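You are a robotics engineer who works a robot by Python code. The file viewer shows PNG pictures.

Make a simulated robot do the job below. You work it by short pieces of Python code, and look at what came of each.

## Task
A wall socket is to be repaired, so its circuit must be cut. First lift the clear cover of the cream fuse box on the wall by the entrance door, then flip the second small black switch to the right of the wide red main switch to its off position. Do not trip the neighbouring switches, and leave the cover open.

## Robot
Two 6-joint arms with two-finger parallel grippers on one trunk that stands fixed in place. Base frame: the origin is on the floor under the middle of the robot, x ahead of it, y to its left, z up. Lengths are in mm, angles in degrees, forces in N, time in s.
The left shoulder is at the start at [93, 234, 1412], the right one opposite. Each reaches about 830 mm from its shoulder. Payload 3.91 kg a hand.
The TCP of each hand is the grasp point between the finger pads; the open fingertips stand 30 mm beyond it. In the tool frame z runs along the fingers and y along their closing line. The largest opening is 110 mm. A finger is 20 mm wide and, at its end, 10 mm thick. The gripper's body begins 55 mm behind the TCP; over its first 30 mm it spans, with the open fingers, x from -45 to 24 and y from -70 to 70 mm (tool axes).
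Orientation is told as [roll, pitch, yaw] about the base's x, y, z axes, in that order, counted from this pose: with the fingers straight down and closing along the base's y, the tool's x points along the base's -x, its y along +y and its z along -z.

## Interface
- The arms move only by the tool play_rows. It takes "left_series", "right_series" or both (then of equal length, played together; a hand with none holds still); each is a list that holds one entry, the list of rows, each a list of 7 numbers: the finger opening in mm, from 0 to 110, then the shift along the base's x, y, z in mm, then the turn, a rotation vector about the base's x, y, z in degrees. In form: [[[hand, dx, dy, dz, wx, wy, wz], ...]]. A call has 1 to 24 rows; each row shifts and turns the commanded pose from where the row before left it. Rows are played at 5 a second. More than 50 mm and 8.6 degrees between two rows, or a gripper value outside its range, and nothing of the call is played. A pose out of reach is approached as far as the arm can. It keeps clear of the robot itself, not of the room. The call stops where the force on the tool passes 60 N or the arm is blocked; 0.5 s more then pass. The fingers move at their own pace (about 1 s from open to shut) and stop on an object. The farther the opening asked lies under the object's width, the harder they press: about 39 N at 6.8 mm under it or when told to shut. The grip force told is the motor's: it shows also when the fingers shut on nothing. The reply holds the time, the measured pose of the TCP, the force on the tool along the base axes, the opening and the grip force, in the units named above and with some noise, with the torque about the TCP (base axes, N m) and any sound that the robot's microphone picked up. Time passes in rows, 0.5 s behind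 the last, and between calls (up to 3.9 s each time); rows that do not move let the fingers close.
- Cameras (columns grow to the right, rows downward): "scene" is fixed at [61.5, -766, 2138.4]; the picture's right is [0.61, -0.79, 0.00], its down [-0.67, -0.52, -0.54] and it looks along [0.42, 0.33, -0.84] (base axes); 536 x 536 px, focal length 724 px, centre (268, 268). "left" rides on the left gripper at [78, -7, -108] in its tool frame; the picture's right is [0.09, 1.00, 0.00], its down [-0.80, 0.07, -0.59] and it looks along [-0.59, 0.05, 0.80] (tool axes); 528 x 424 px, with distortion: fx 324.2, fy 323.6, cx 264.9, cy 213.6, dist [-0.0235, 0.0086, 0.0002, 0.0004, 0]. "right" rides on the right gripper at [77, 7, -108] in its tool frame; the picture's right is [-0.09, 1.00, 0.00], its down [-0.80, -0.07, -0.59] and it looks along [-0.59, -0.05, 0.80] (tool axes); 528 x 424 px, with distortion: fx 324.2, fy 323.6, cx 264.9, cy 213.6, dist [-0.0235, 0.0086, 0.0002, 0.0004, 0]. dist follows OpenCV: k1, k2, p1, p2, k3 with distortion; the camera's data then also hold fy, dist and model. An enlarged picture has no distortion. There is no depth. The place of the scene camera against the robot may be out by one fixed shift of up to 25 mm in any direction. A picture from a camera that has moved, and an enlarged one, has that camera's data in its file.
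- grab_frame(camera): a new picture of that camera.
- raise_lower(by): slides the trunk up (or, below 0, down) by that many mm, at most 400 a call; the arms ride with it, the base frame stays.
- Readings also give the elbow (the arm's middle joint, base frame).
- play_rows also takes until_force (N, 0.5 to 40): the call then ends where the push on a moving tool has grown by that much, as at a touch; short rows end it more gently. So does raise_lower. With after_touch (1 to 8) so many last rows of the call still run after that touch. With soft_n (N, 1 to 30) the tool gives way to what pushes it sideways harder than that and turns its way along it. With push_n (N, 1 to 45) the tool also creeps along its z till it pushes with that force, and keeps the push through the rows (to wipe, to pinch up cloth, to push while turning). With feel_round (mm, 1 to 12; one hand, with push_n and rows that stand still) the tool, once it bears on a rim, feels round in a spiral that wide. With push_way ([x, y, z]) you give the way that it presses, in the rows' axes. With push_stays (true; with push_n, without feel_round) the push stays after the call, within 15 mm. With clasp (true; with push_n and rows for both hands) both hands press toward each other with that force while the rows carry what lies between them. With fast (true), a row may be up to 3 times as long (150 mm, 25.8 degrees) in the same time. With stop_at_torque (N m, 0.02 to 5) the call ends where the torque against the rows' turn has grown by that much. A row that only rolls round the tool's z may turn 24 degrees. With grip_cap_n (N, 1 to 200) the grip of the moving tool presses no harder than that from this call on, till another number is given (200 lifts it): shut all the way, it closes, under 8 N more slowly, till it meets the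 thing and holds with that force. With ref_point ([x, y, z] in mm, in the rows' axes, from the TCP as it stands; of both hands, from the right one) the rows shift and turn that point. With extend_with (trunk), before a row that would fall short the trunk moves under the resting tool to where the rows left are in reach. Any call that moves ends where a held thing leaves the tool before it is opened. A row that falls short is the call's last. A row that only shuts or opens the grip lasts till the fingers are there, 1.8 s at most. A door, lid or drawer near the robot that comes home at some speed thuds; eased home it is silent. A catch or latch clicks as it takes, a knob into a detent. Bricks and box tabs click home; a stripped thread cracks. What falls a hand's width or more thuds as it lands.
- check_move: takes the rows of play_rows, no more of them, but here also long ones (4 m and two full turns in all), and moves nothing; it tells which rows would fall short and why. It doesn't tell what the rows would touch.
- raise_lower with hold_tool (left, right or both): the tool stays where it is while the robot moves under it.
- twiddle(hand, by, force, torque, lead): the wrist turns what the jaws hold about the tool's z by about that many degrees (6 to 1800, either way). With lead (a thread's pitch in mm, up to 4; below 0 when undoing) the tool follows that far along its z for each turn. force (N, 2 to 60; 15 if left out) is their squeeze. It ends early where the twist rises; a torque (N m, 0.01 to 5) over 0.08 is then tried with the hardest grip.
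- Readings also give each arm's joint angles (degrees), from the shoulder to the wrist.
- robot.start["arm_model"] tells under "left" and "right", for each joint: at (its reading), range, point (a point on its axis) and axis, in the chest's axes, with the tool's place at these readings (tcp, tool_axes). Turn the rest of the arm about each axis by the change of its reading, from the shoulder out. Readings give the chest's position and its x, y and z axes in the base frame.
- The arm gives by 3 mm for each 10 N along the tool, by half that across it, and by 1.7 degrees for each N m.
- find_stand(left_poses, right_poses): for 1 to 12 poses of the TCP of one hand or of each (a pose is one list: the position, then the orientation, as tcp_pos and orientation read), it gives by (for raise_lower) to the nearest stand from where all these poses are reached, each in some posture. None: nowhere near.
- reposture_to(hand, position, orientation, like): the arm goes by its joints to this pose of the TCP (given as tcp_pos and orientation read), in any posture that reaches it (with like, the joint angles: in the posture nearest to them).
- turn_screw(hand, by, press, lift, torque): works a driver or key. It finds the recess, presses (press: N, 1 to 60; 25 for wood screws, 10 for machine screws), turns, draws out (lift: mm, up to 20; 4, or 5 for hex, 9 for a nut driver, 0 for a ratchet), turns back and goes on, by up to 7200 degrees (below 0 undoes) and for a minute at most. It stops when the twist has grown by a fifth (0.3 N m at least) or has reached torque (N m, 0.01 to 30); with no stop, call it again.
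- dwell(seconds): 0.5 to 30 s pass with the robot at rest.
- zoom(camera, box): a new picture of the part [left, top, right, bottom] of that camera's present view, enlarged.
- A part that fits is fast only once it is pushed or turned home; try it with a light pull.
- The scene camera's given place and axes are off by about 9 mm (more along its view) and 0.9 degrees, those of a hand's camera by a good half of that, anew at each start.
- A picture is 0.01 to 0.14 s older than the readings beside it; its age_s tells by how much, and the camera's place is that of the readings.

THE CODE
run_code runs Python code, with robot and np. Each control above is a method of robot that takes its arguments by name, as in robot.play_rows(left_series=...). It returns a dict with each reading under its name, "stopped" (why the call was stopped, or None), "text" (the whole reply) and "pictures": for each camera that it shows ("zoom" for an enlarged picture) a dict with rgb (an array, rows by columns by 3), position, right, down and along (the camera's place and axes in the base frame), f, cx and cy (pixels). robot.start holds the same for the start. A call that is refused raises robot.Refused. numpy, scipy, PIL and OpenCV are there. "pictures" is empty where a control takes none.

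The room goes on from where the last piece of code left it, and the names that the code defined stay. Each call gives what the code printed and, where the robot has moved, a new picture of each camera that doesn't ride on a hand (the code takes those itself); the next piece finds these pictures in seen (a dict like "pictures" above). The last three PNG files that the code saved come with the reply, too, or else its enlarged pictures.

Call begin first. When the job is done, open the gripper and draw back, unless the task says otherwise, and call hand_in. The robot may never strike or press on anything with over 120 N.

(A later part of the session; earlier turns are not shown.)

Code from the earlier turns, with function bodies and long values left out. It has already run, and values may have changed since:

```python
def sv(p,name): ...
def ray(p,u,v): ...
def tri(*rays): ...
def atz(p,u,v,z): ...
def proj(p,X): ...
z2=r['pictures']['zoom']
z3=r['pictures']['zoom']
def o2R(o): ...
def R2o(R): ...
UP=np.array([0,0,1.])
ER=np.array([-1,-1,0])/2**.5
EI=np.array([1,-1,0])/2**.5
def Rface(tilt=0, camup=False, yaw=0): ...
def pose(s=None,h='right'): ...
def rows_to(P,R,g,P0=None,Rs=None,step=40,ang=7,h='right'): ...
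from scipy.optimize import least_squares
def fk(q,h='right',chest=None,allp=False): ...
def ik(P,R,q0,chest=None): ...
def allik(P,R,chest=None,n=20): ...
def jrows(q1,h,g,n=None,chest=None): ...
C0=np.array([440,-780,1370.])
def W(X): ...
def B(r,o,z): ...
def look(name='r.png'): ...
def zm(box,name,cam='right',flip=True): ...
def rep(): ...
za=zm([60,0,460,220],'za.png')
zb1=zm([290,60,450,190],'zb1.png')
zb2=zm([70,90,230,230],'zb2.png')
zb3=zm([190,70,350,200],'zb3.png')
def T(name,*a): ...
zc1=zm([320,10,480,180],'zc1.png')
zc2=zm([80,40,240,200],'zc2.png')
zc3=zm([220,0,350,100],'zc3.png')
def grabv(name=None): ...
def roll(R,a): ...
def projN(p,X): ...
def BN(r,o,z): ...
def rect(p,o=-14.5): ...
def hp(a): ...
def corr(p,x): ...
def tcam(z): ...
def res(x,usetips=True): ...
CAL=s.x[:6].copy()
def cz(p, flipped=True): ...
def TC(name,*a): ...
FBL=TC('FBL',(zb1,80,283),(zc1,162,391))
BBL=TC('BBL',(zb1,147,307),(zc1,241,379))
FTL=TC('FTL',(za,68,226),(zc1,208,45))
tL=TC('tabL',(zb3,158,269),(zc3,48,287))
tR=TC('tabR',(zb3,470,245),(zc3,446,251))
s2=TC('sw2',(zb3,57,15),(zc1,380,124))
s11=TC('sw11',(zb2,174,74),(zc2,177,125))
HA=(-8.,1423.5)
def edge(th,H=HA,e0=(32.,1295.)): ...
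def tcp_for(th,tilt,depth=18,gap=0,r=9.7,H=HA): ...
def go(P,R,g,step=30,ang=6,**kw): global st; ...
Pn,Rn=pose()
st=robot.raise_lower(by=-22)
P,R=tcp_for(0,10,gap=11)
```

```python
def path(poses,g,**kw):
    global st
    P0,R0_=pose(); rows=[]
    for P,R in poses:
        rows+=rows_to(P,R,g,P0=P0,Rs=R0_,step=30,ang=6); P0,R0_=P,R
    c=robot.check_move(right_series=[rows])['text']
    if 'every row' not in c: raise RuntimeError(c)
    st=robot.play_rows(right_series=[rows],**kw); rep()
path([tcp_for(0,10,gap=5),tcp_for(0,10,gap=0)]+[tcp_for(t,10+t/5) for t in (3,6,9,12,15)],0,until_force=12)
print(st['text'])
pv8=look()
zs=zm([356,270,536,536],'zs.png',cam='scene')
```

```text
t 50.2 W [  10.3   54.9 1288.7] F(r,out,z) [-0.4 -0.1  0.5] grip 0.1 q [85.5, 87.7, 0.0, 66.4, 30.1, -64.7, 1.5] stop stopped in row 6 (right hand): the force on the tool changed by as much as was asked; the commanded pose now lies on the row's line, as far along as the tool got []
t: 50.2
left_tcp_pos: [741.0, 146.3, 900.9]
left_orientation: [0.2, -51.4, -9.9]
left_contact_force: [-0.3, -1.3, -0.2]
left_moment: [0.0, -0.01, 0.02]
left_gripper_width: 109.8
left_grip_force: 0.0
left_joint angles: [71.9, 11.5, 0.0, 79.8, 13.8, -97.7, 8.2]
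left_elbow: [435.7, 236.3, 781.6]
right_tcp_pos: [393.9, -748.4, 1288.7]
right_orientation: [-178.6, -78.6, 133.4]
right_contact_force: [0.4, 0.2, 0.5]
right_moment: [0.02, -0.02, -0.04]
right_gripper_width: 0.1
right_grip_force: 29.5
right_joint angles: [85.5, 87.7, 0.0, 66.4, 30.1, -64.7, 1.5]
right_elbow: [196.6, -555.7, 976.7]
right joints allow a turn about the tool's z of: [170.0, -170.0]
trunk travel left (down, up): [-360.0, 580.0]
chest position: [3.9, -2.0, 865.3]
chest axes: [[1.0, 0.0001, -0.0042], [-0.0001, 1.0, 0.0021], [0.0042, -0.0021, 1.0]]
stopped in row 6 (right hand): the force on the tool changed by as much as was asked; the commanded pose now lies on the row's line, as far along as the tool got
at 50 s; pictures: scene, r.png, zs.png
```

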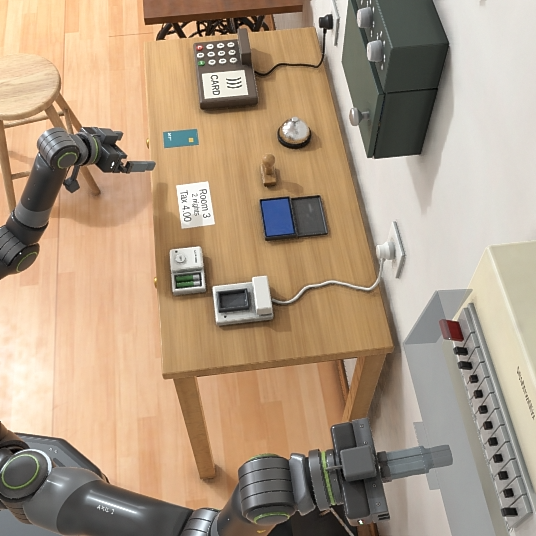

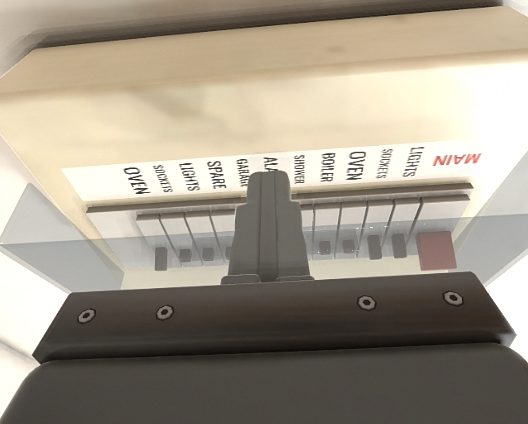

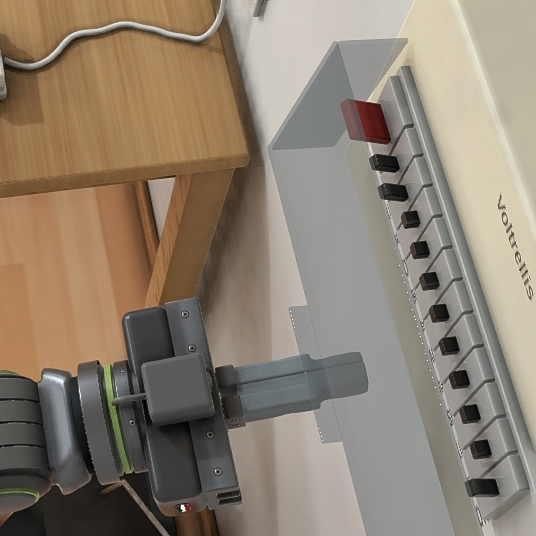

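```python
so=[(z2,FBL,(41,290)),(z2,BBL,(191,274)),(z2,FTL,(132,59)),(z3,tL,(81,95)),(z3,tR,(149,371)),(z2,s2,(243,378)),(z3,s11,(402,458))]
def rs_(x): return np.r_[np.concatenate([(projN(corr(p,x),X)-uv)/3 for p,X,uv in so]),x[:3]/15,x[3:]/1.]
s=least_squares(rs_,np.zeros(6),loss='soft_l1'); SC=s.x; print(SC,s.fun*3)
def onr(p,u,v,r):
    o,d=ray(p,u,v); t=(r-(o-C0)@ER)/(d@ER); return W(o+t*d)
def cs(p): return corr(p,SC)
print('closed BTL',onr(cs(z2),299,40,-134.5),'FTL',onr(cs(z2),132,59,-134.5),'FBL',onr(cs(z2),41,290,-134.5))
zt=zm([400,275,490,365],'zt.png',cam='scene')
zu=zm([400,420,490,510],'zu.png',cam='scene')
```

```text
[ 5.4  4.8 13.2  0.2 -0.2 -0.8] [ 2.4 -3.1 -3.2  3.2  0.9 -1.5 -0.5  0.2  3.9 -2.5 -4.5  3.1  0.2  0.8
  1.1  1.   2.6  0.5 -0.7 -2.4]
closed BTL [-134.5   -9.  1424.5] FTL [-134.5   33.9 1423.2] FBL [-134.5   34.  1293.3]
at 50 s; pictures: zt.png, zu.png
```

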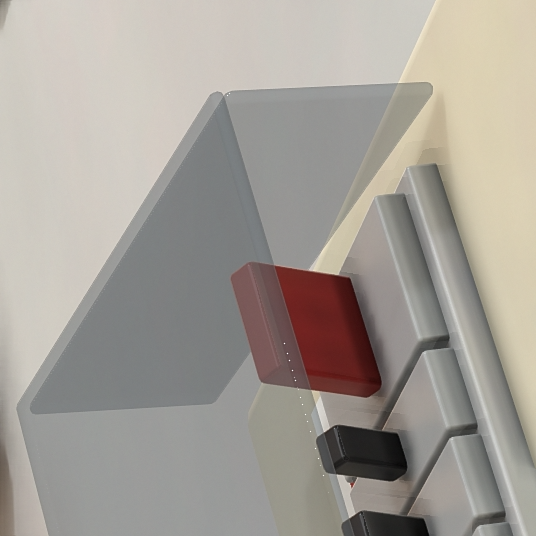

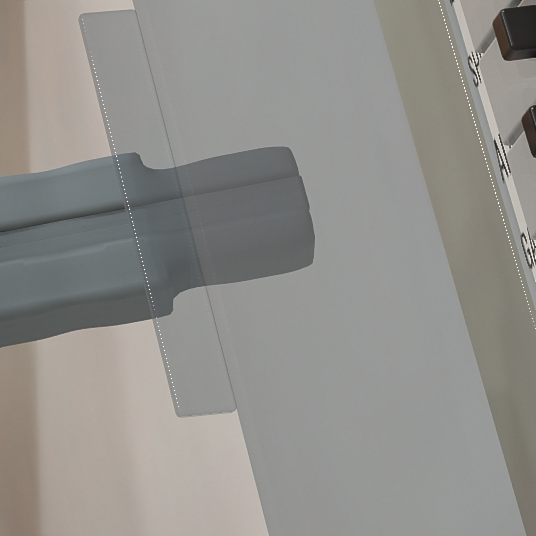

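```python
print('BTL',onr(cs(zt),434,84,-134.5),'FTL',onr(cs(zt),216,92,-134.5),'FBL',onr(cs(zt),16,408,-134.5),'BBL',onr(cs(zt),216,403,-133))
print('tab',onr(cs(zu),79,15,-29.8),onr(cs(zu),176,417,49.6))
```

```text
BTL [-134.5   -9.  1424.1] FTL [-134.5   34.3 1429.3] FBL [-134.5   51.6 1301.2] BBL [-133.     7.5 1296.7]
tab [ -29.8   61.9 1303.1] [  49.6   60.6 1300.5]
at 50 s; pictures: none, as the robot has not moved
```

```python
HA=(-9.,1424.)
def edge(th,e0=(32.5,1295.)):
    t=np.radians(th); a,b=e0[0]-HA[0],e0[1]-HA[1]
    return np.array([HA[0]+a*np.cos(t)-b*np.sin(t),HA[1]+a*np.sin(t)+b*np.cos(t)])
Pn,Rn=pose(); e=edge(7.7); ct=Rn.T@(B(9.7,*e)-Pn); ct[1]=0; print(e,ct)
def arc(th,tilt,ct_=None):
    c=ct if ct_ is None else ct_
    R=Rface(tilt); return B(9.7,*edge(th))-R@c,R
path([arc(t,10+t/4.5,ct+[-0.5,0,0]) for t in np.arange(11,48,4)],0,until_force=15)
pv8=look()
zs=zm([336,270,536,536],'zs.png',cam='scene')
```

```text
[  49.4 1301.7] [-11.7   0.    8. ]
t 54.2 W [  10.   116.4 1352.5] F(r,out,z) [-0.3 -0.7 -0.3] grip 0.1 q [97.2, 84.3, 0.0, 70.7, 25.4, -66.3, -3.1] stop None []
at 54 s; pictures: scene, r.png, zs.png
```

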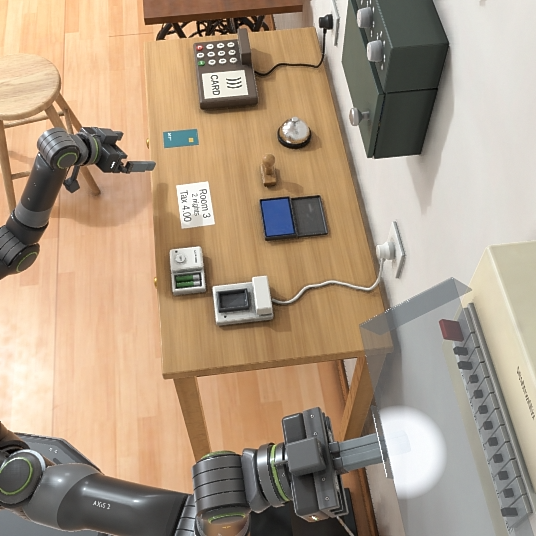

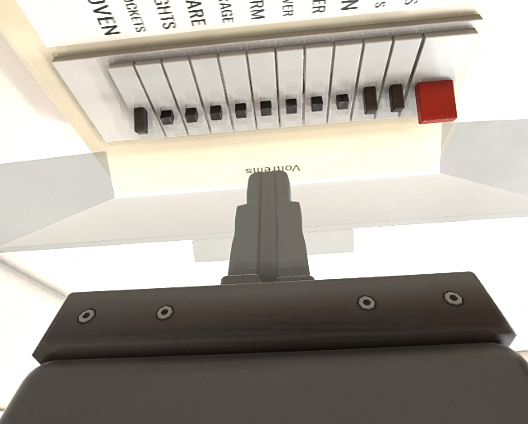

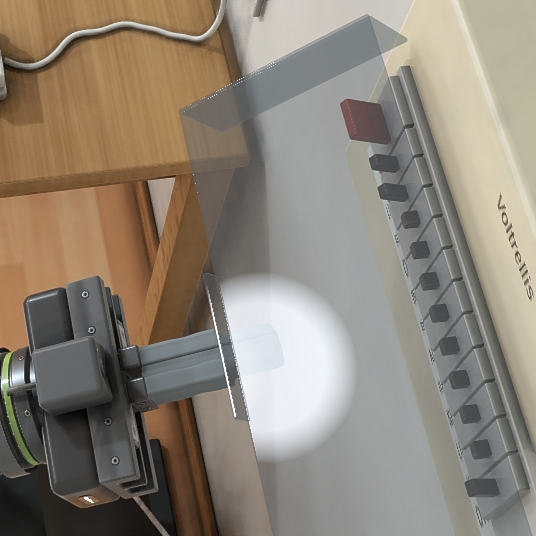

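```python
path([arc(t,10+t/4.5,ct+[-0.5,0,0]) for t in (51,56,60,65)],0,until_force=10)
st=robot.raise_lower(by=50,hold_tool='right'); rep(); print(st['chest position'])
def arc2(th,tilt):
    R=Rface(tilt); return B(9.7,*edge(th,(31.,1316.)))-R@np.array([-10.5,0,29]),R
print(W(arc2(65,24.4)[0]),W(pose()[0]))
path([arc2(t,25) for t in (69,73,77,81,85)],0,until_force=6)
pv8=look()
zs=zm([336,230,536,536],'zs.png',cam='scene')
```

```text
t 56.3 W [  10.5  125.6 1391.5] F(r,out,z) [-0.2  0.6 -1.1] grip 0.1 q [109.1, 77.6, 0.0, 64.8, 18.5, -64.6, -11.7] stop None []
t 57.7 W [   8.2  127.1 1391.9] F(r,out,z) [-0.6 -0.3  0.5] grip 0.1 q [86.6, 90.9, 0.0, 76.3, 29.9, -61.5, 5.9] stop None []
[3.6, -2.0, 914.2]
[   9.7  127.9 1393.1] [   8.2  127.1 1391.9]
t 59.9 W [  11.9  123.6 1433.2] F(r,out,z) [ 0.4 -0.5  0.4] grip 0.1 q [105.6, 79.5, 0.0, 66.3, 20.5, -63.5, -9.3] stop None []
at 60 s; pictures: scene, r.png, zs.png
```

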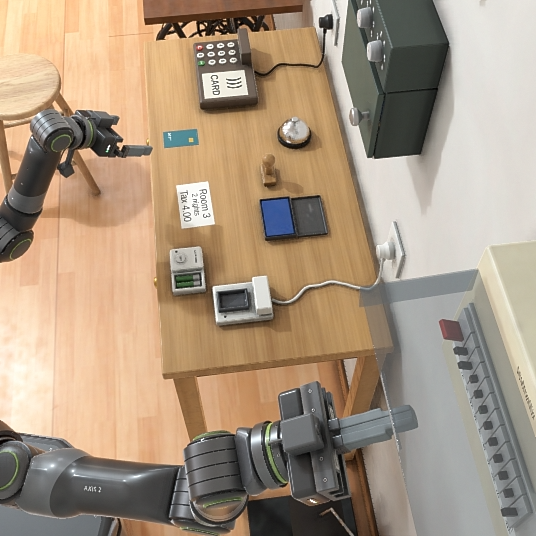

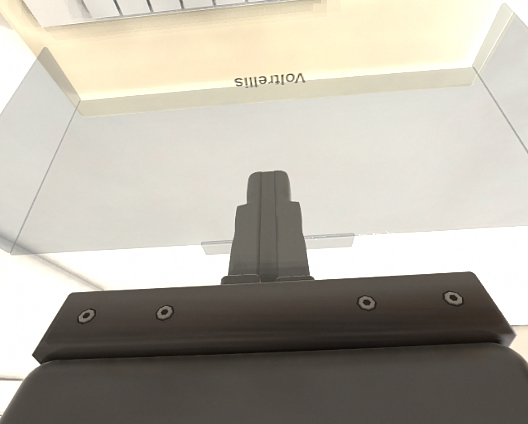

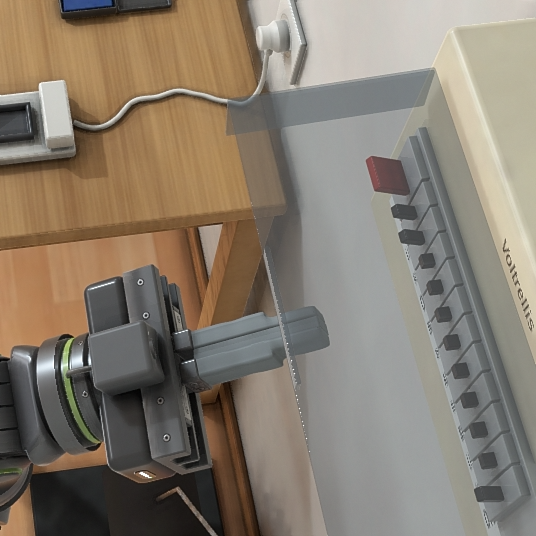

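```python
path([arc2(t,25+(t-85)/4) for t in np.arange(87,108,2)],0,until_force=3)
print(st['text'])
pv8=look()
zs=zm([336,200,536,536],'zs.png',cam='scene')
```

```text
t 62.2 W [   9.5  111.  1459. ] F(r,out,z) [ 0.4  2.  -2.1] grip 0.1 q [111.7, 75.8, 0.0, 58.7, 18.7, -56.1, -15.1] stop stopped in row 9 (right hand): the force on the tool changed by as much as was asked; the commanded pose now lies on the row's line, as far along as the tool got []
t: 62.2
left_tcp_pos: [739.7, 145.4, 952.4]
left_orientation: [0.2, -51.4, -10.0]
left_contact_force: [-0.4, 0.2, -0.1]
left_moment: [-0.01, -0.01, 0.02]
left_gripper_width: 109.8
left_grip_force: 0.1
left_joint angles: [72.1, 11.5, 0.0, 79.8, 13.8, -97.8, 8.3]
left_elbow: [435.7, 237.8, 835.2]
right_tcp_pos: [354.8, -708.2, 1459.0]
right_orientation: [179.9, -61.1, 135.3]
right_contact_force: [-1.7, 1.1, -2.1]
right_moment: [0.0, 0.02, -0.01]
right_gripper_width: 0.1
right_grip_force: 28.9
right_joint angles: [111.7, 75.8, 0.0, 58.7, 18.7, -56.1, -15.1]
right_elbow: [243.0, -504.8, 1093.6]
right joints allow a turn about the tool's z of: [180.0, -150.0]
trunk travel left (down, up): [-409.0, 531.0]
chest position: [3.5, -1.9, 914.3]
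chest axes: [[1.0, 0.0, -0.0041], [0.0, 1.0, 0.0019], [0.0041, -0.0019, 1.0]]
stopped in row 9 (right hand): the force on the tool changed by as much as was asked; the commanded pose now lies on the row's line, as far along as the tool got
at 62 s; pictures: scene, r.png, zs.png
```

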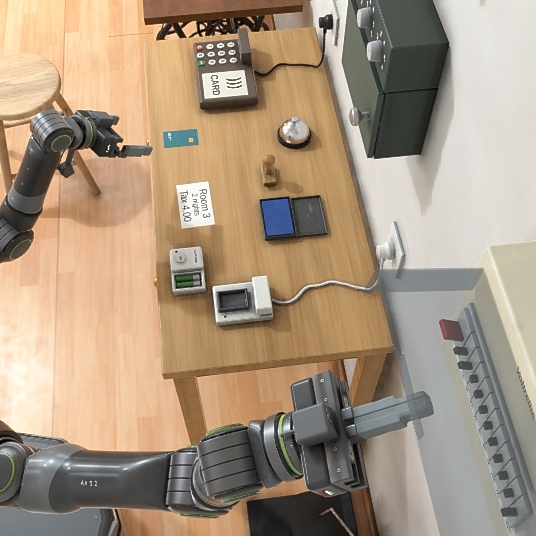

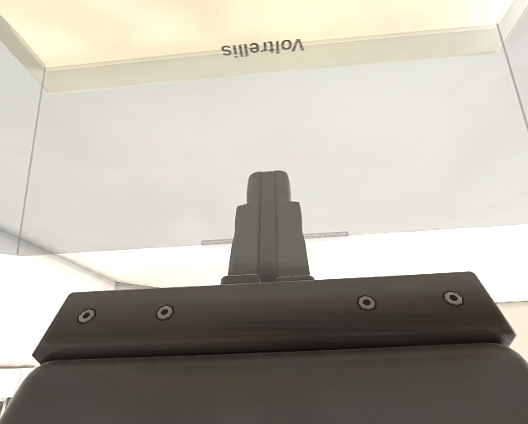

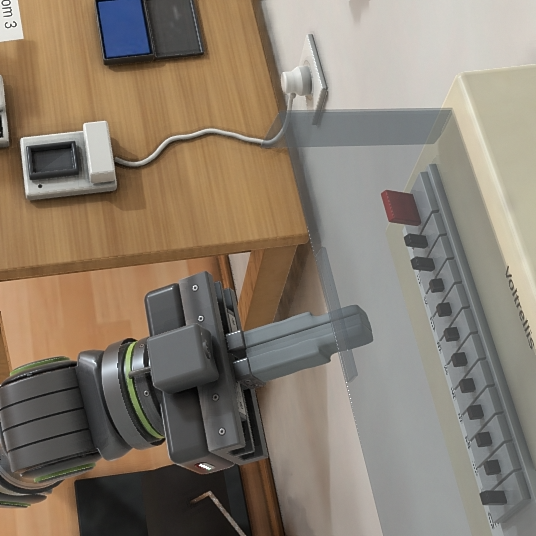

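```python
za0=zm([360,250,460,350],'za0.png',cam='scene')
Pn,Rn=pose()
go(Pn-15*UP,Rn,0,step=4)
st=robot.dwell(seconds=2); rep()
za1=zm([360,250,460,350],'za1.png',cam='scene')
pv8=look()
```

```text
t 63.5 W [   8.9  111.3 1444.3] F(r,out,z) [-0.7 -0.3  0.9] grip 0.1 q [105.7, 78.8, 0.0, 62.6, 21.7, -55.7, -11.1] stop None []
t 65.5 W [   8.6  111.2 1444.4] F(r,out,z) [-0.7  0.8 -0.3] grip 0.1 q [105.7, 78.8, 0.0, 62.6, 21.7, -55.7, -11.1] stop None []
at 65 s; pictures: scene, za0.png, za1.png, r.png
```

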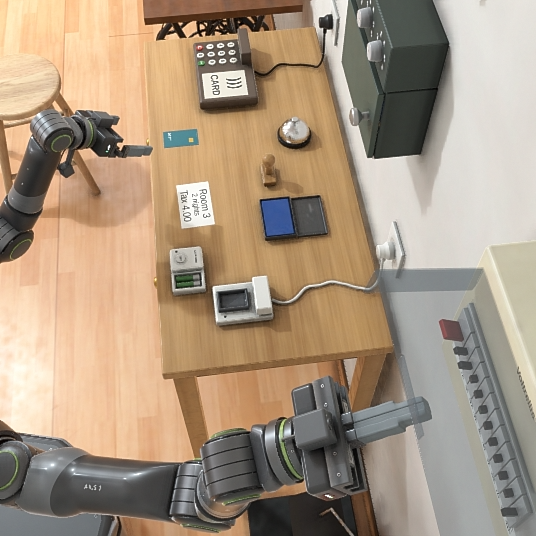

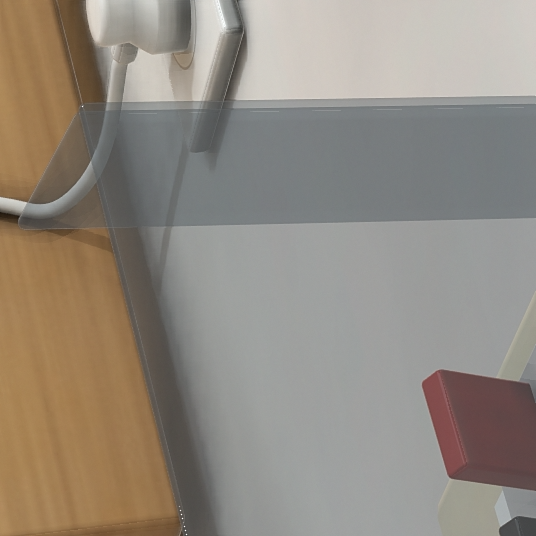

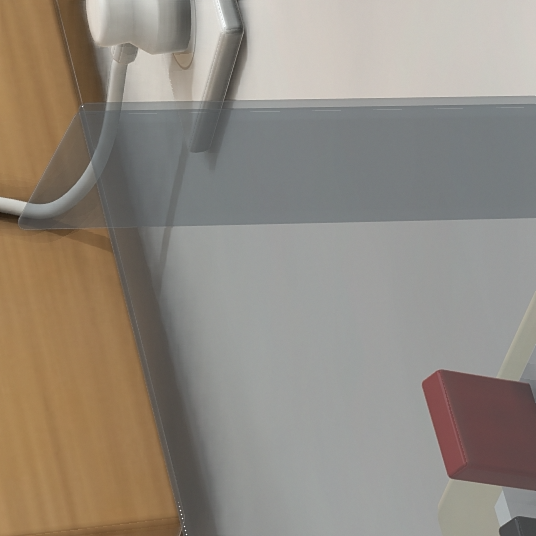

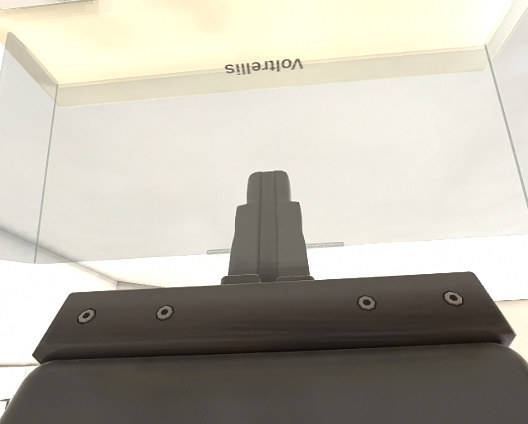

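```python
path([(B(9,125,1405),Rface(18)),(B(-10,120,1385),Rface(3))],0)
st=robot.dwell(seconds=0.5)
pw1=look('r1.png')
print(proj(corr(pw1,CAL),s2))
u,v=proj(corr(pw1,CAL),s2)
zw1=zm([int(u-70),int(max(0,v-70)),int(u+80),int(max(0,v-70))+120],'zw1.png')
go(B(-62,100,1390),Rface(0),0)
st=robot.dwell(seconds=0.5)
pw2=look('r.png')
u,v=proj(corr(pw2,CAL),s2)
zw2=zm([int(u-75),int(max(0,v-70)),int(u+75),int(max(0,v-70))+120],'zw2.png')
```

```text
t 66.9 W [  -8.6  118.9 1384.5] F(r,out,z) [-0.3  0.1 -0.8] grip 0.1 q [111.6, 74.3, 0.0, 65.6, 10.6, -87.9, -10.5] stop None []
[345.9 114.3]
t 68.2 W [ -62.2  101.  1389.4] F(r,out,z) [ 0.5  0.4 -0.1] grip 0.1 q [113.8, 66.8, 0.0, 61.1, 2.5, -87.3, -9.3] stop None []
at 69 s; pictures: scene, zw1.png, r.png, zw2.png
```

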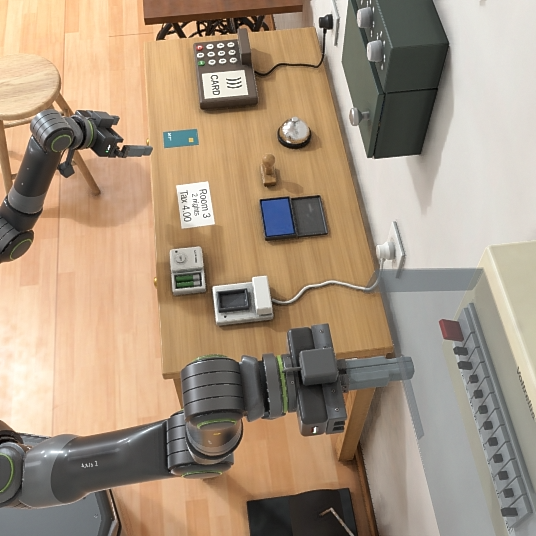

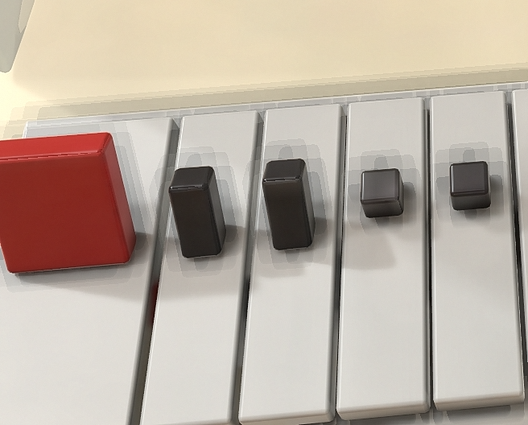

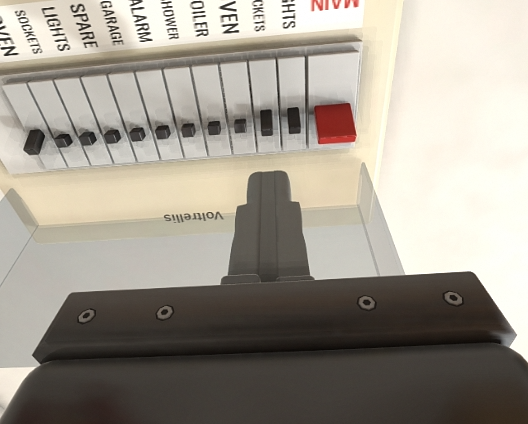

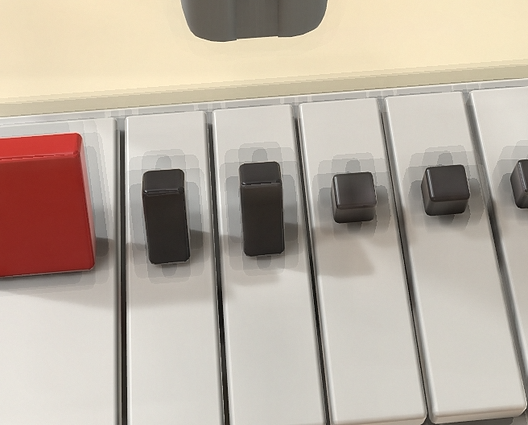

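```python
for n,a,b in [('2 tip top L',(267,161),(240,164)),('2 tip top R',(304,159),(279,162)),('2 tip bot L',(263,183),(240,184)),('2 tip bot R',(300,179),(281,181)),('2 base L',(274,249),(245,255)),('2 base R',(310,247),(284,253)),
 ('1 tip top L',(175,170),(143,171)),('1 tip top R',(211,167),(183,169)),('1 tip bot R',(206,187),(184,190)),('1 base R',(220,254),(189,261)),
 ('3 tip top L',(361,171),(334,174)),('3 tip bot L',(361,200),(336,207)),('3 tip bot R',(398,197),(376,204)),('3 base R',(401,214),(375,220)),('mod2 bot R',(334,412),(324,432)),('mod2 top R',(340,104),(294,104))]:
    TC(n,(zw1,*a),(zw2,*b))
```

```text
2 tip top L [ -65.8   10.5 1388.2] [0.4, 0.4]
2 tip top R [ -58.4   10.4 1388. ] [0.4, 0.4]
2 tip bot L [ -66.1   11.1 1383.7] [0.1, 0.1]
2 tip bot R [ -58.4   12.6 1383.1] [0.2, 0.2]
2 base L [ -66.1   -2.6 1375.1] [0.2, 0.2]
2 base R [ -58.6   -1.8 1374.5] [0.2, 0.2]
1 tip top L [ -84.3   10.4 1388.2] [0.2, 0.2]
1 tip top R [ -76.6   12.  1387.4] [0.3, 0.3]
1 tip bot R [ -76.5   14.2 1382.3] [0.2, 0.2]
1 base R [ -76.8   -2.  1374.7] [0.3, 0.3]
3 tip top L [ -47.7    4.3 1387.1] [0.3, 0.3]
3 tip bot L [ -47.8    2.2 1381.5] [0.5, 0.5]
3 tip bot R [ -40.1    3.  1381.2] [0.5, 0.5]
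3 base R [ -40.1   -2.3 1379.8] [0.4, 0.4]
mod2 bot R [ -53.8  -10.  1344.6] [0.8, 0.8]
mod2 top R [ -53.7   -1.5 1405.5] [0.3, 0.3]
at 69 s; pictures: none, as the robot has not moved
```

```python
Rs=Rface(5,yaw=2)
def tipP(r,o,z): return B(r,o,z)-Rs@np.array([10,0,30.5])   # lower front edge of the shut tips
def tipnow():
    P,R=pose(); return W(P+R@np.array([10,0,30.5]))
go(tipP(-61.2,28,1394),Rs,0,step=20,until_force=4)
go(tipP(-61.2,6,1394),Rs,0,step=6,until_force=3)
st=robot.dwell(seconds=0.5); print(tipnow())
pw3=look()
zw3=zm([208,130,328,226],'zw3.png')
zs=zm([420,320,490,390],'zs.png',cam='scene')
```

```text
t 71.0 W [ -60.7   59.6 1402.6] F(r,out,z) [-0.2  0.4  0.4] grip 0.1 q [116.0, 66.7, 0.0, 50.3, 4.0, -73.6, -11.5] stop None []
t 72.3 W [ -60.    36.7 1401.2] F(r,out,z) [-0.7 -0.3 -0.2] grip 0.1 q [118.2, 66.3, 0.0, 43.3, 3.6, -67.8, -13.2] stop None []
[ -61.6    5.2 1393.7]
at 73 s; pictures: scene, r.png, zw3.png, zs.png
```

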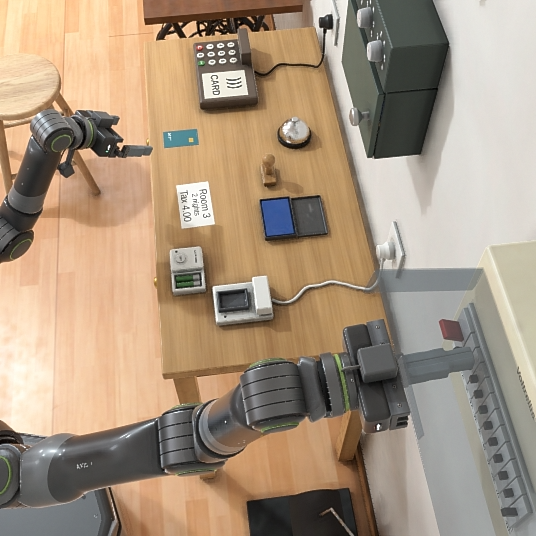

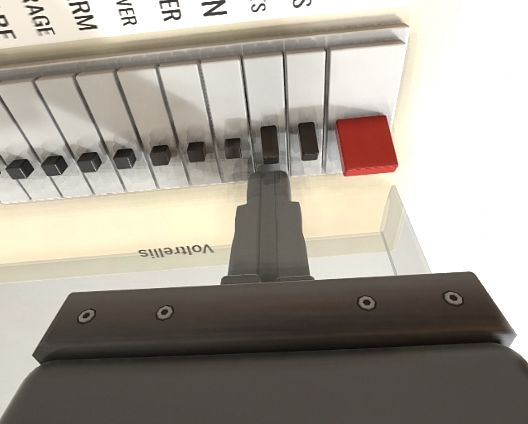

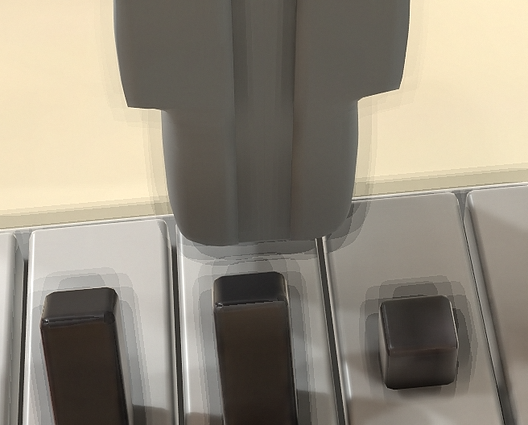

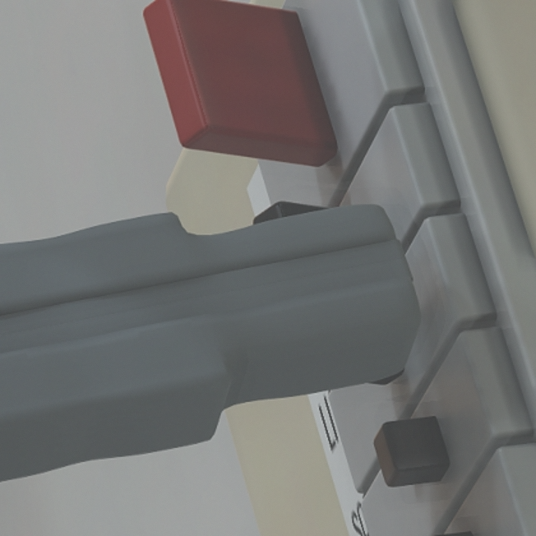

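```python
rows=[[0,0,0,-2.0,0,0,0]]*8
print(robot.check_move(right_series=[rows])['text'])
st=robot.play_rows(right_series=[rows],until_force=14); rep(); print(tipnow()); print(st['text'])
pw4=look()
zw4=zm([198,110,338,222],'zw4.png')
```

```text
every row is in reach
t 75.1 W [ -60.    36.4 1384.4] F(r,out,z) [-0.4  0.3  0.3] grip 0.1 q [112.3, 68.3, 0.0, 49.3, 7.5, -70.1, -10.8] stop None []
[ -61.1    5.2 1377.1]
t: 75.1
left_tcp_pos: [740.6, 144.5, 952.1]
left_orientation: [0.2, -51.4, -10.0]
left_contact_force: [-0.2, 0.0, 2.0]
left_moment: [0.0, 0.03, 0.03]
left_gripper_width: 109.8
left_grip_force: 0.0
left_joint angles: [72.2, 11.4, 0.0, 79.8, 13.8, -97.9, 8.3]
left_elbow: [436.4, 237.5, 835.1]
right_tcp_pos: [456.7, -711.8, 1384.4]
right_orientation: [-179.0, -85.0, 135.9]
right_contact_force: [0.1, 0.5, 0.3]
right_moment: [0.01, 0.01, 0.0]
right_gripper_width: 0.1
right_grip_force: 29.2
right_joint angles: [112.3, 68.3, 0.0, 49.3, 7.5, -70.1, -10.8]
right_elbow: [276.3, -482.2, 1098.6]
right joints allow a turn about the tool's z of: [180.0, -160.0]
trunk travel left (down, up): [-409.0, 531.0]
chest position: [3.9, -1.8, 914.2]
chest axes: [[1.0, 0.0, -0.0046], [0.0, 1.0, 0.0018], [0.0046, -0.0018, 1.0]]
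at 75 s; pictures: scene, r.png, zw4.png
```

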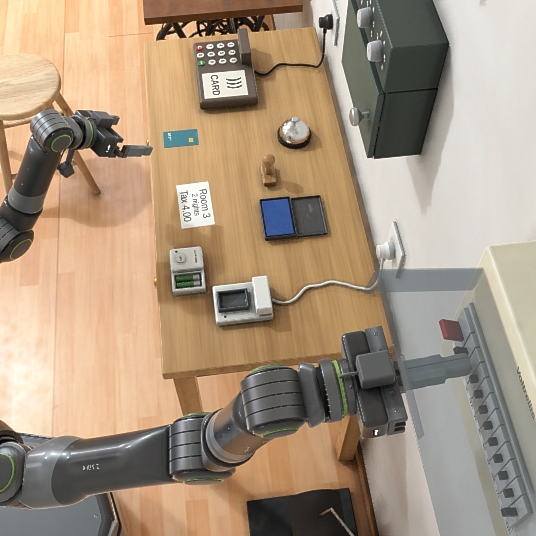

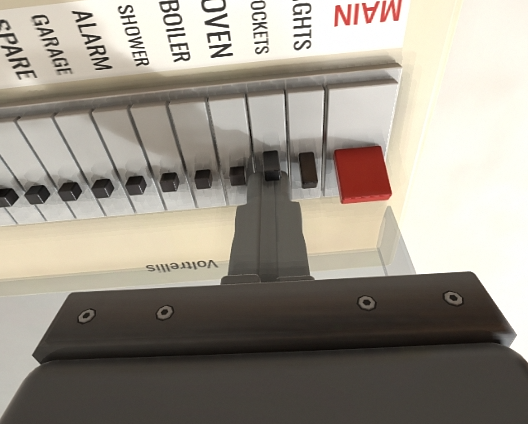

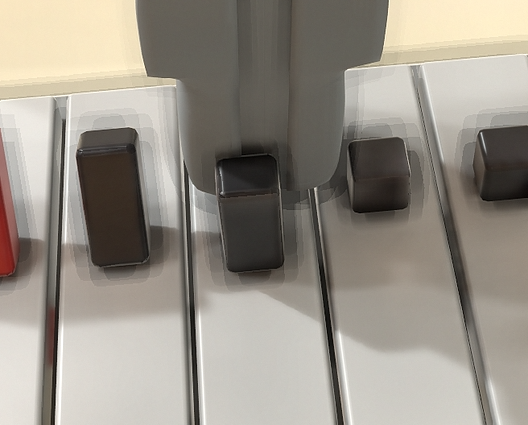

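```python
def side(p,u,v,o):
    O,d=ray(cz(p),u,v); t=(o+(O-C0)@EI)/(-d@EI); return W(O+t*d)
for o in (11,13,15):
    print(o,'2 top',side(zw4,247,156,o),'2 bot',side(zw4,247,195,o),'1 top',side(zw4,107,130,o),'1 bot',side(zw4,107,150,o))
print('base2',side(zw4,255,271,-2),'base1',side(zw4,120,265,-2))
print('finger',[side(zw4,290,190,o) for o in (5,7,9)])
```

```text
11 2 top [ -60.6   11.  1382.7] 2 bot [ -61.    11.  1376.5] 1 top [ -79.4   11.  1389.2] 1 bot [ -79.3   11.  1385.8]
13 2 top [ -60.5   13.  1381.2] 2 bot [ -60.9   13.  1375.1] 1 top [ -79.1   13.  1387.7] 1 bot [ -79.    13.  1384.3]
15 2 top [ -60.5   15.  1379.8] 2 bot [ -60.9   15.  1373.8] 1 top [ -78.7   15.  1386.1] 1 bot [ -78.7   15.  1382.8]
base2 [ -60.9   -2.  1372.8] base1 [ -79.4   -2.  1375.7]
finger [array([ -55.2,    5. , 1380.7]), array([ -55.2,    7. , 1379.3]), array([ -55.3,    9. , 1378. ])]
at 75 s; pictures: none, as the robot has not moved
```

```python
d=-0.3*ER
rows=[[0,float(d[0]),float(d[1]),-2.0,0,0,0]]*2+[[0,0,0,-1.5,0,0,0]]*2
st=robot.play_rows(right_series=[rows],until_force=8); rep(); print(tipnow()); print([l for l in st['text'].split('\n') if not l.startswith(('left','right','chest','trunk'))])
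pw5=look()
zw4=zm([198,110,338,222],'zw4.png')
```

```text
t 76.3 W [ -59.1   35.8 1379.4] F(r,out,z) [-0.  -0.1  0. ] grip 0.1 q [110.1, 69.1, 0.0, 51.5, 8.9, -70.7, -9.7] stop None [('heard', 'click')]
[ -60.3    4.5 1372.1]
['t: 76.3', 'heard: click']
at 76 s; pictures: scene, r.png, zw4.png
```

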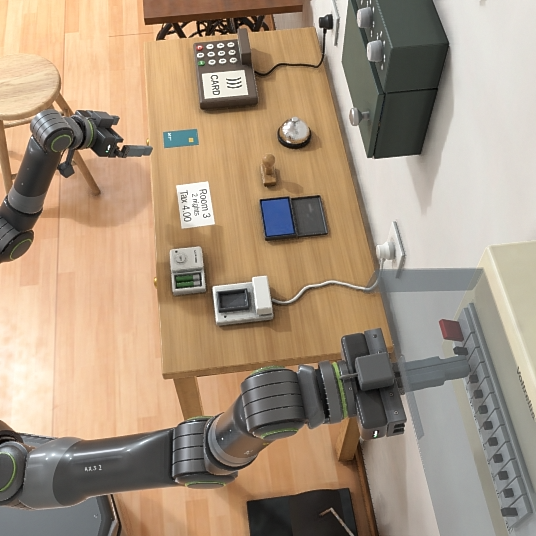

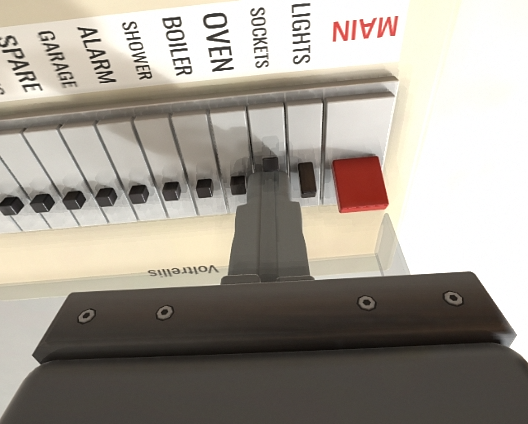

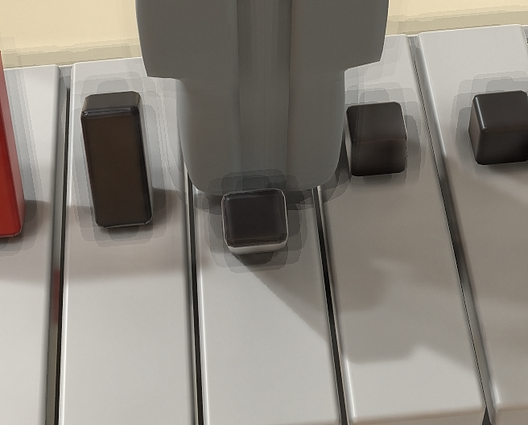

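```python
Pn,Rn=pose()
path([(Pn-8*EI+1*UP,Rn),(Pn-25*EI+2*UP,Rn),(Pn-65*EI+2*UP,Rn)],0)
go(B(-10,150,1385),Rface(0),0)
st=robot.dwell(seconds=2); rep()
pw6=look()
zw6=zm([100,20,440,200],'zw6.png')
u,v=proj(corr(pw6,CAL),s2)
zw7=zm([int(u-55),int(max(0,v-55)),int(u+75),int(max(0,v-55))+104],'zw7.png')
```

```text
t 77.6 W [ -60.1  101.8 1380. ] F(r,out,z) [-0.6  0.3 -0.4] grip 0.1 q [106.2, 71.6, 0.0, 67.8, 11.7, -84.5, -5.6] stop None []
t 78.6 W [  -8.8  150.3 1385. ] F(r,out,z) [-0.1  0.8  0.2] grip 0.1 q [114.7, 72.8, 0.0, 69.1, 7.4, -96.1, -11.7] stop None []
t 80.6 W [  -8.7  149.8 1385.1] F(r,out,z) [-0.4  0.2 -0.2] grip 0.1 q [114.8, 72.8, 0.0, 69.0, 7.3, -96.0, -11.6] stop None []
at 81 s; pictures: scene, r.png, zw6.png, zw7.png
```

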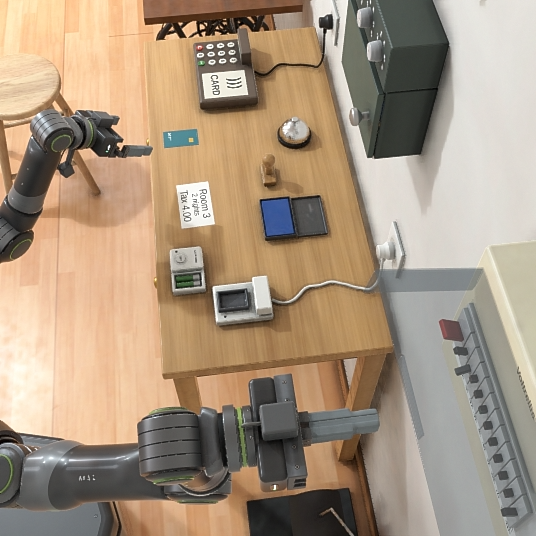

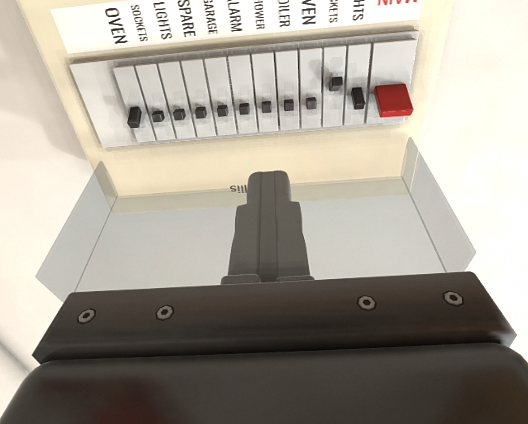

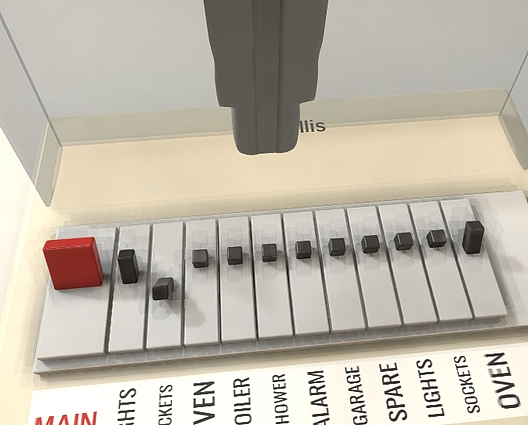

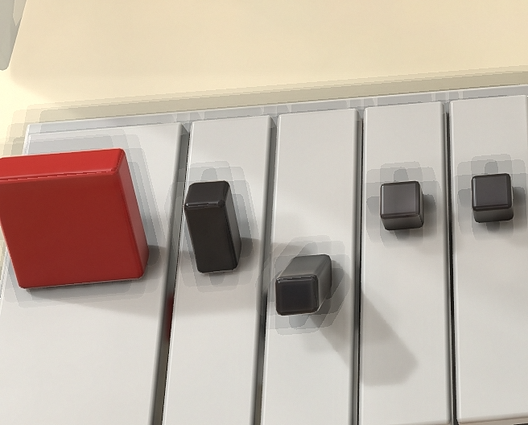

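```python
TC('2 tip centre now',(zw4,254,217),(zw7,296,295))
go(B(0,195,1365),Rface(3),0)
st=robot.play_rows(right_series=[[[110,0,0,0,0,0,0]]*2])
st=robot.dwell(seconds=5); rep()
pw7=look()
zw8=zm([100,10,440,230],'zw8.png')
za2=zm([360,250,460,350],'za2.png',cam='scene')
print('cover corner',onr(cs(za2),82,105,-134.5),'stop pose',edge(100))
```

```text
2 tip centre now [ -61.7   13.2 1365. ] [1.0, 1.0]
t 81.4 W [  -0.1  194.9 1364.6] F(r,out,z) [ 0.8 -0.2  0.3] grip 0.1 q [107.3, 80.5, 0.0, 82.9, 18.1, -102.2, -4.7] stop None []
t 87.9 W [  -0.8  195.7 1365.7] F(r,out,z) [-0.6 -0.1  0.5] grip 109.4 q [107.1, 80.6, 0.0, 83.1, 18.3, -102.2, -4.5] stop None []
cover corner [-134.5  111.2 1486.4] stop pose [ 110.8 1487.3]
at 88 s; pictures: scene, r.png, zw8.png, za2.png
```

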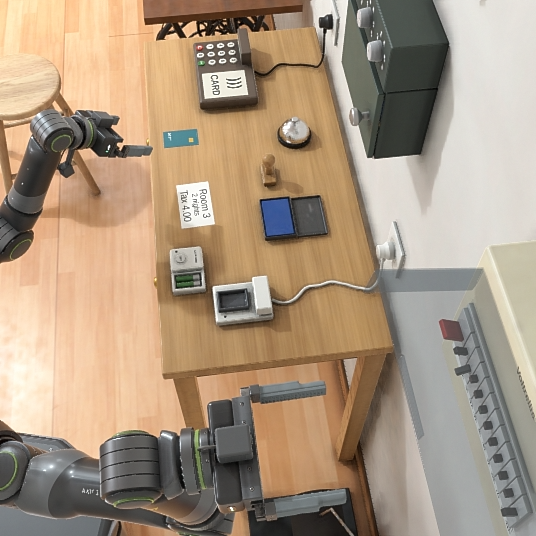

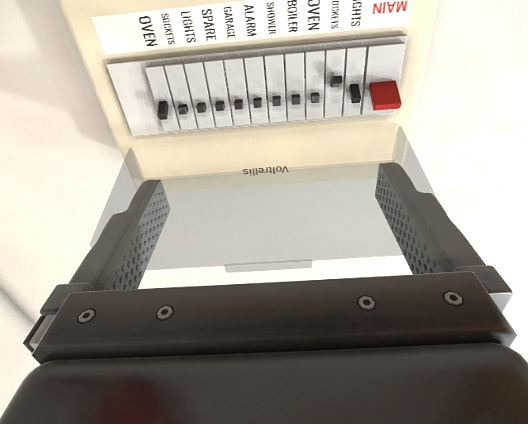

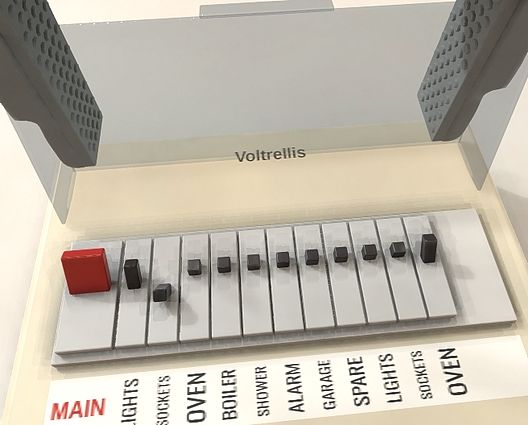

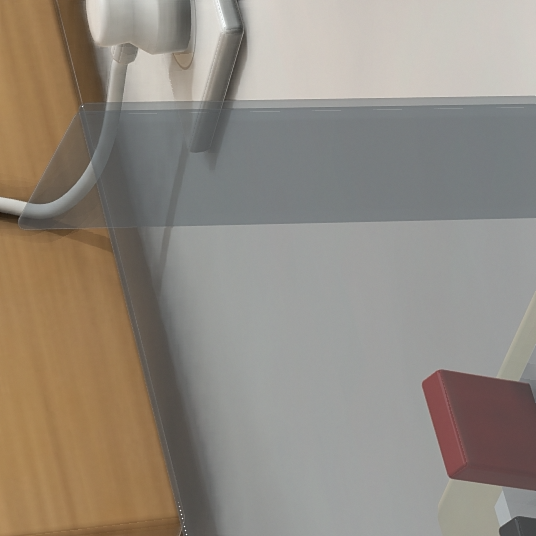

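Request:
hand_in()

```text
Handed in.
```

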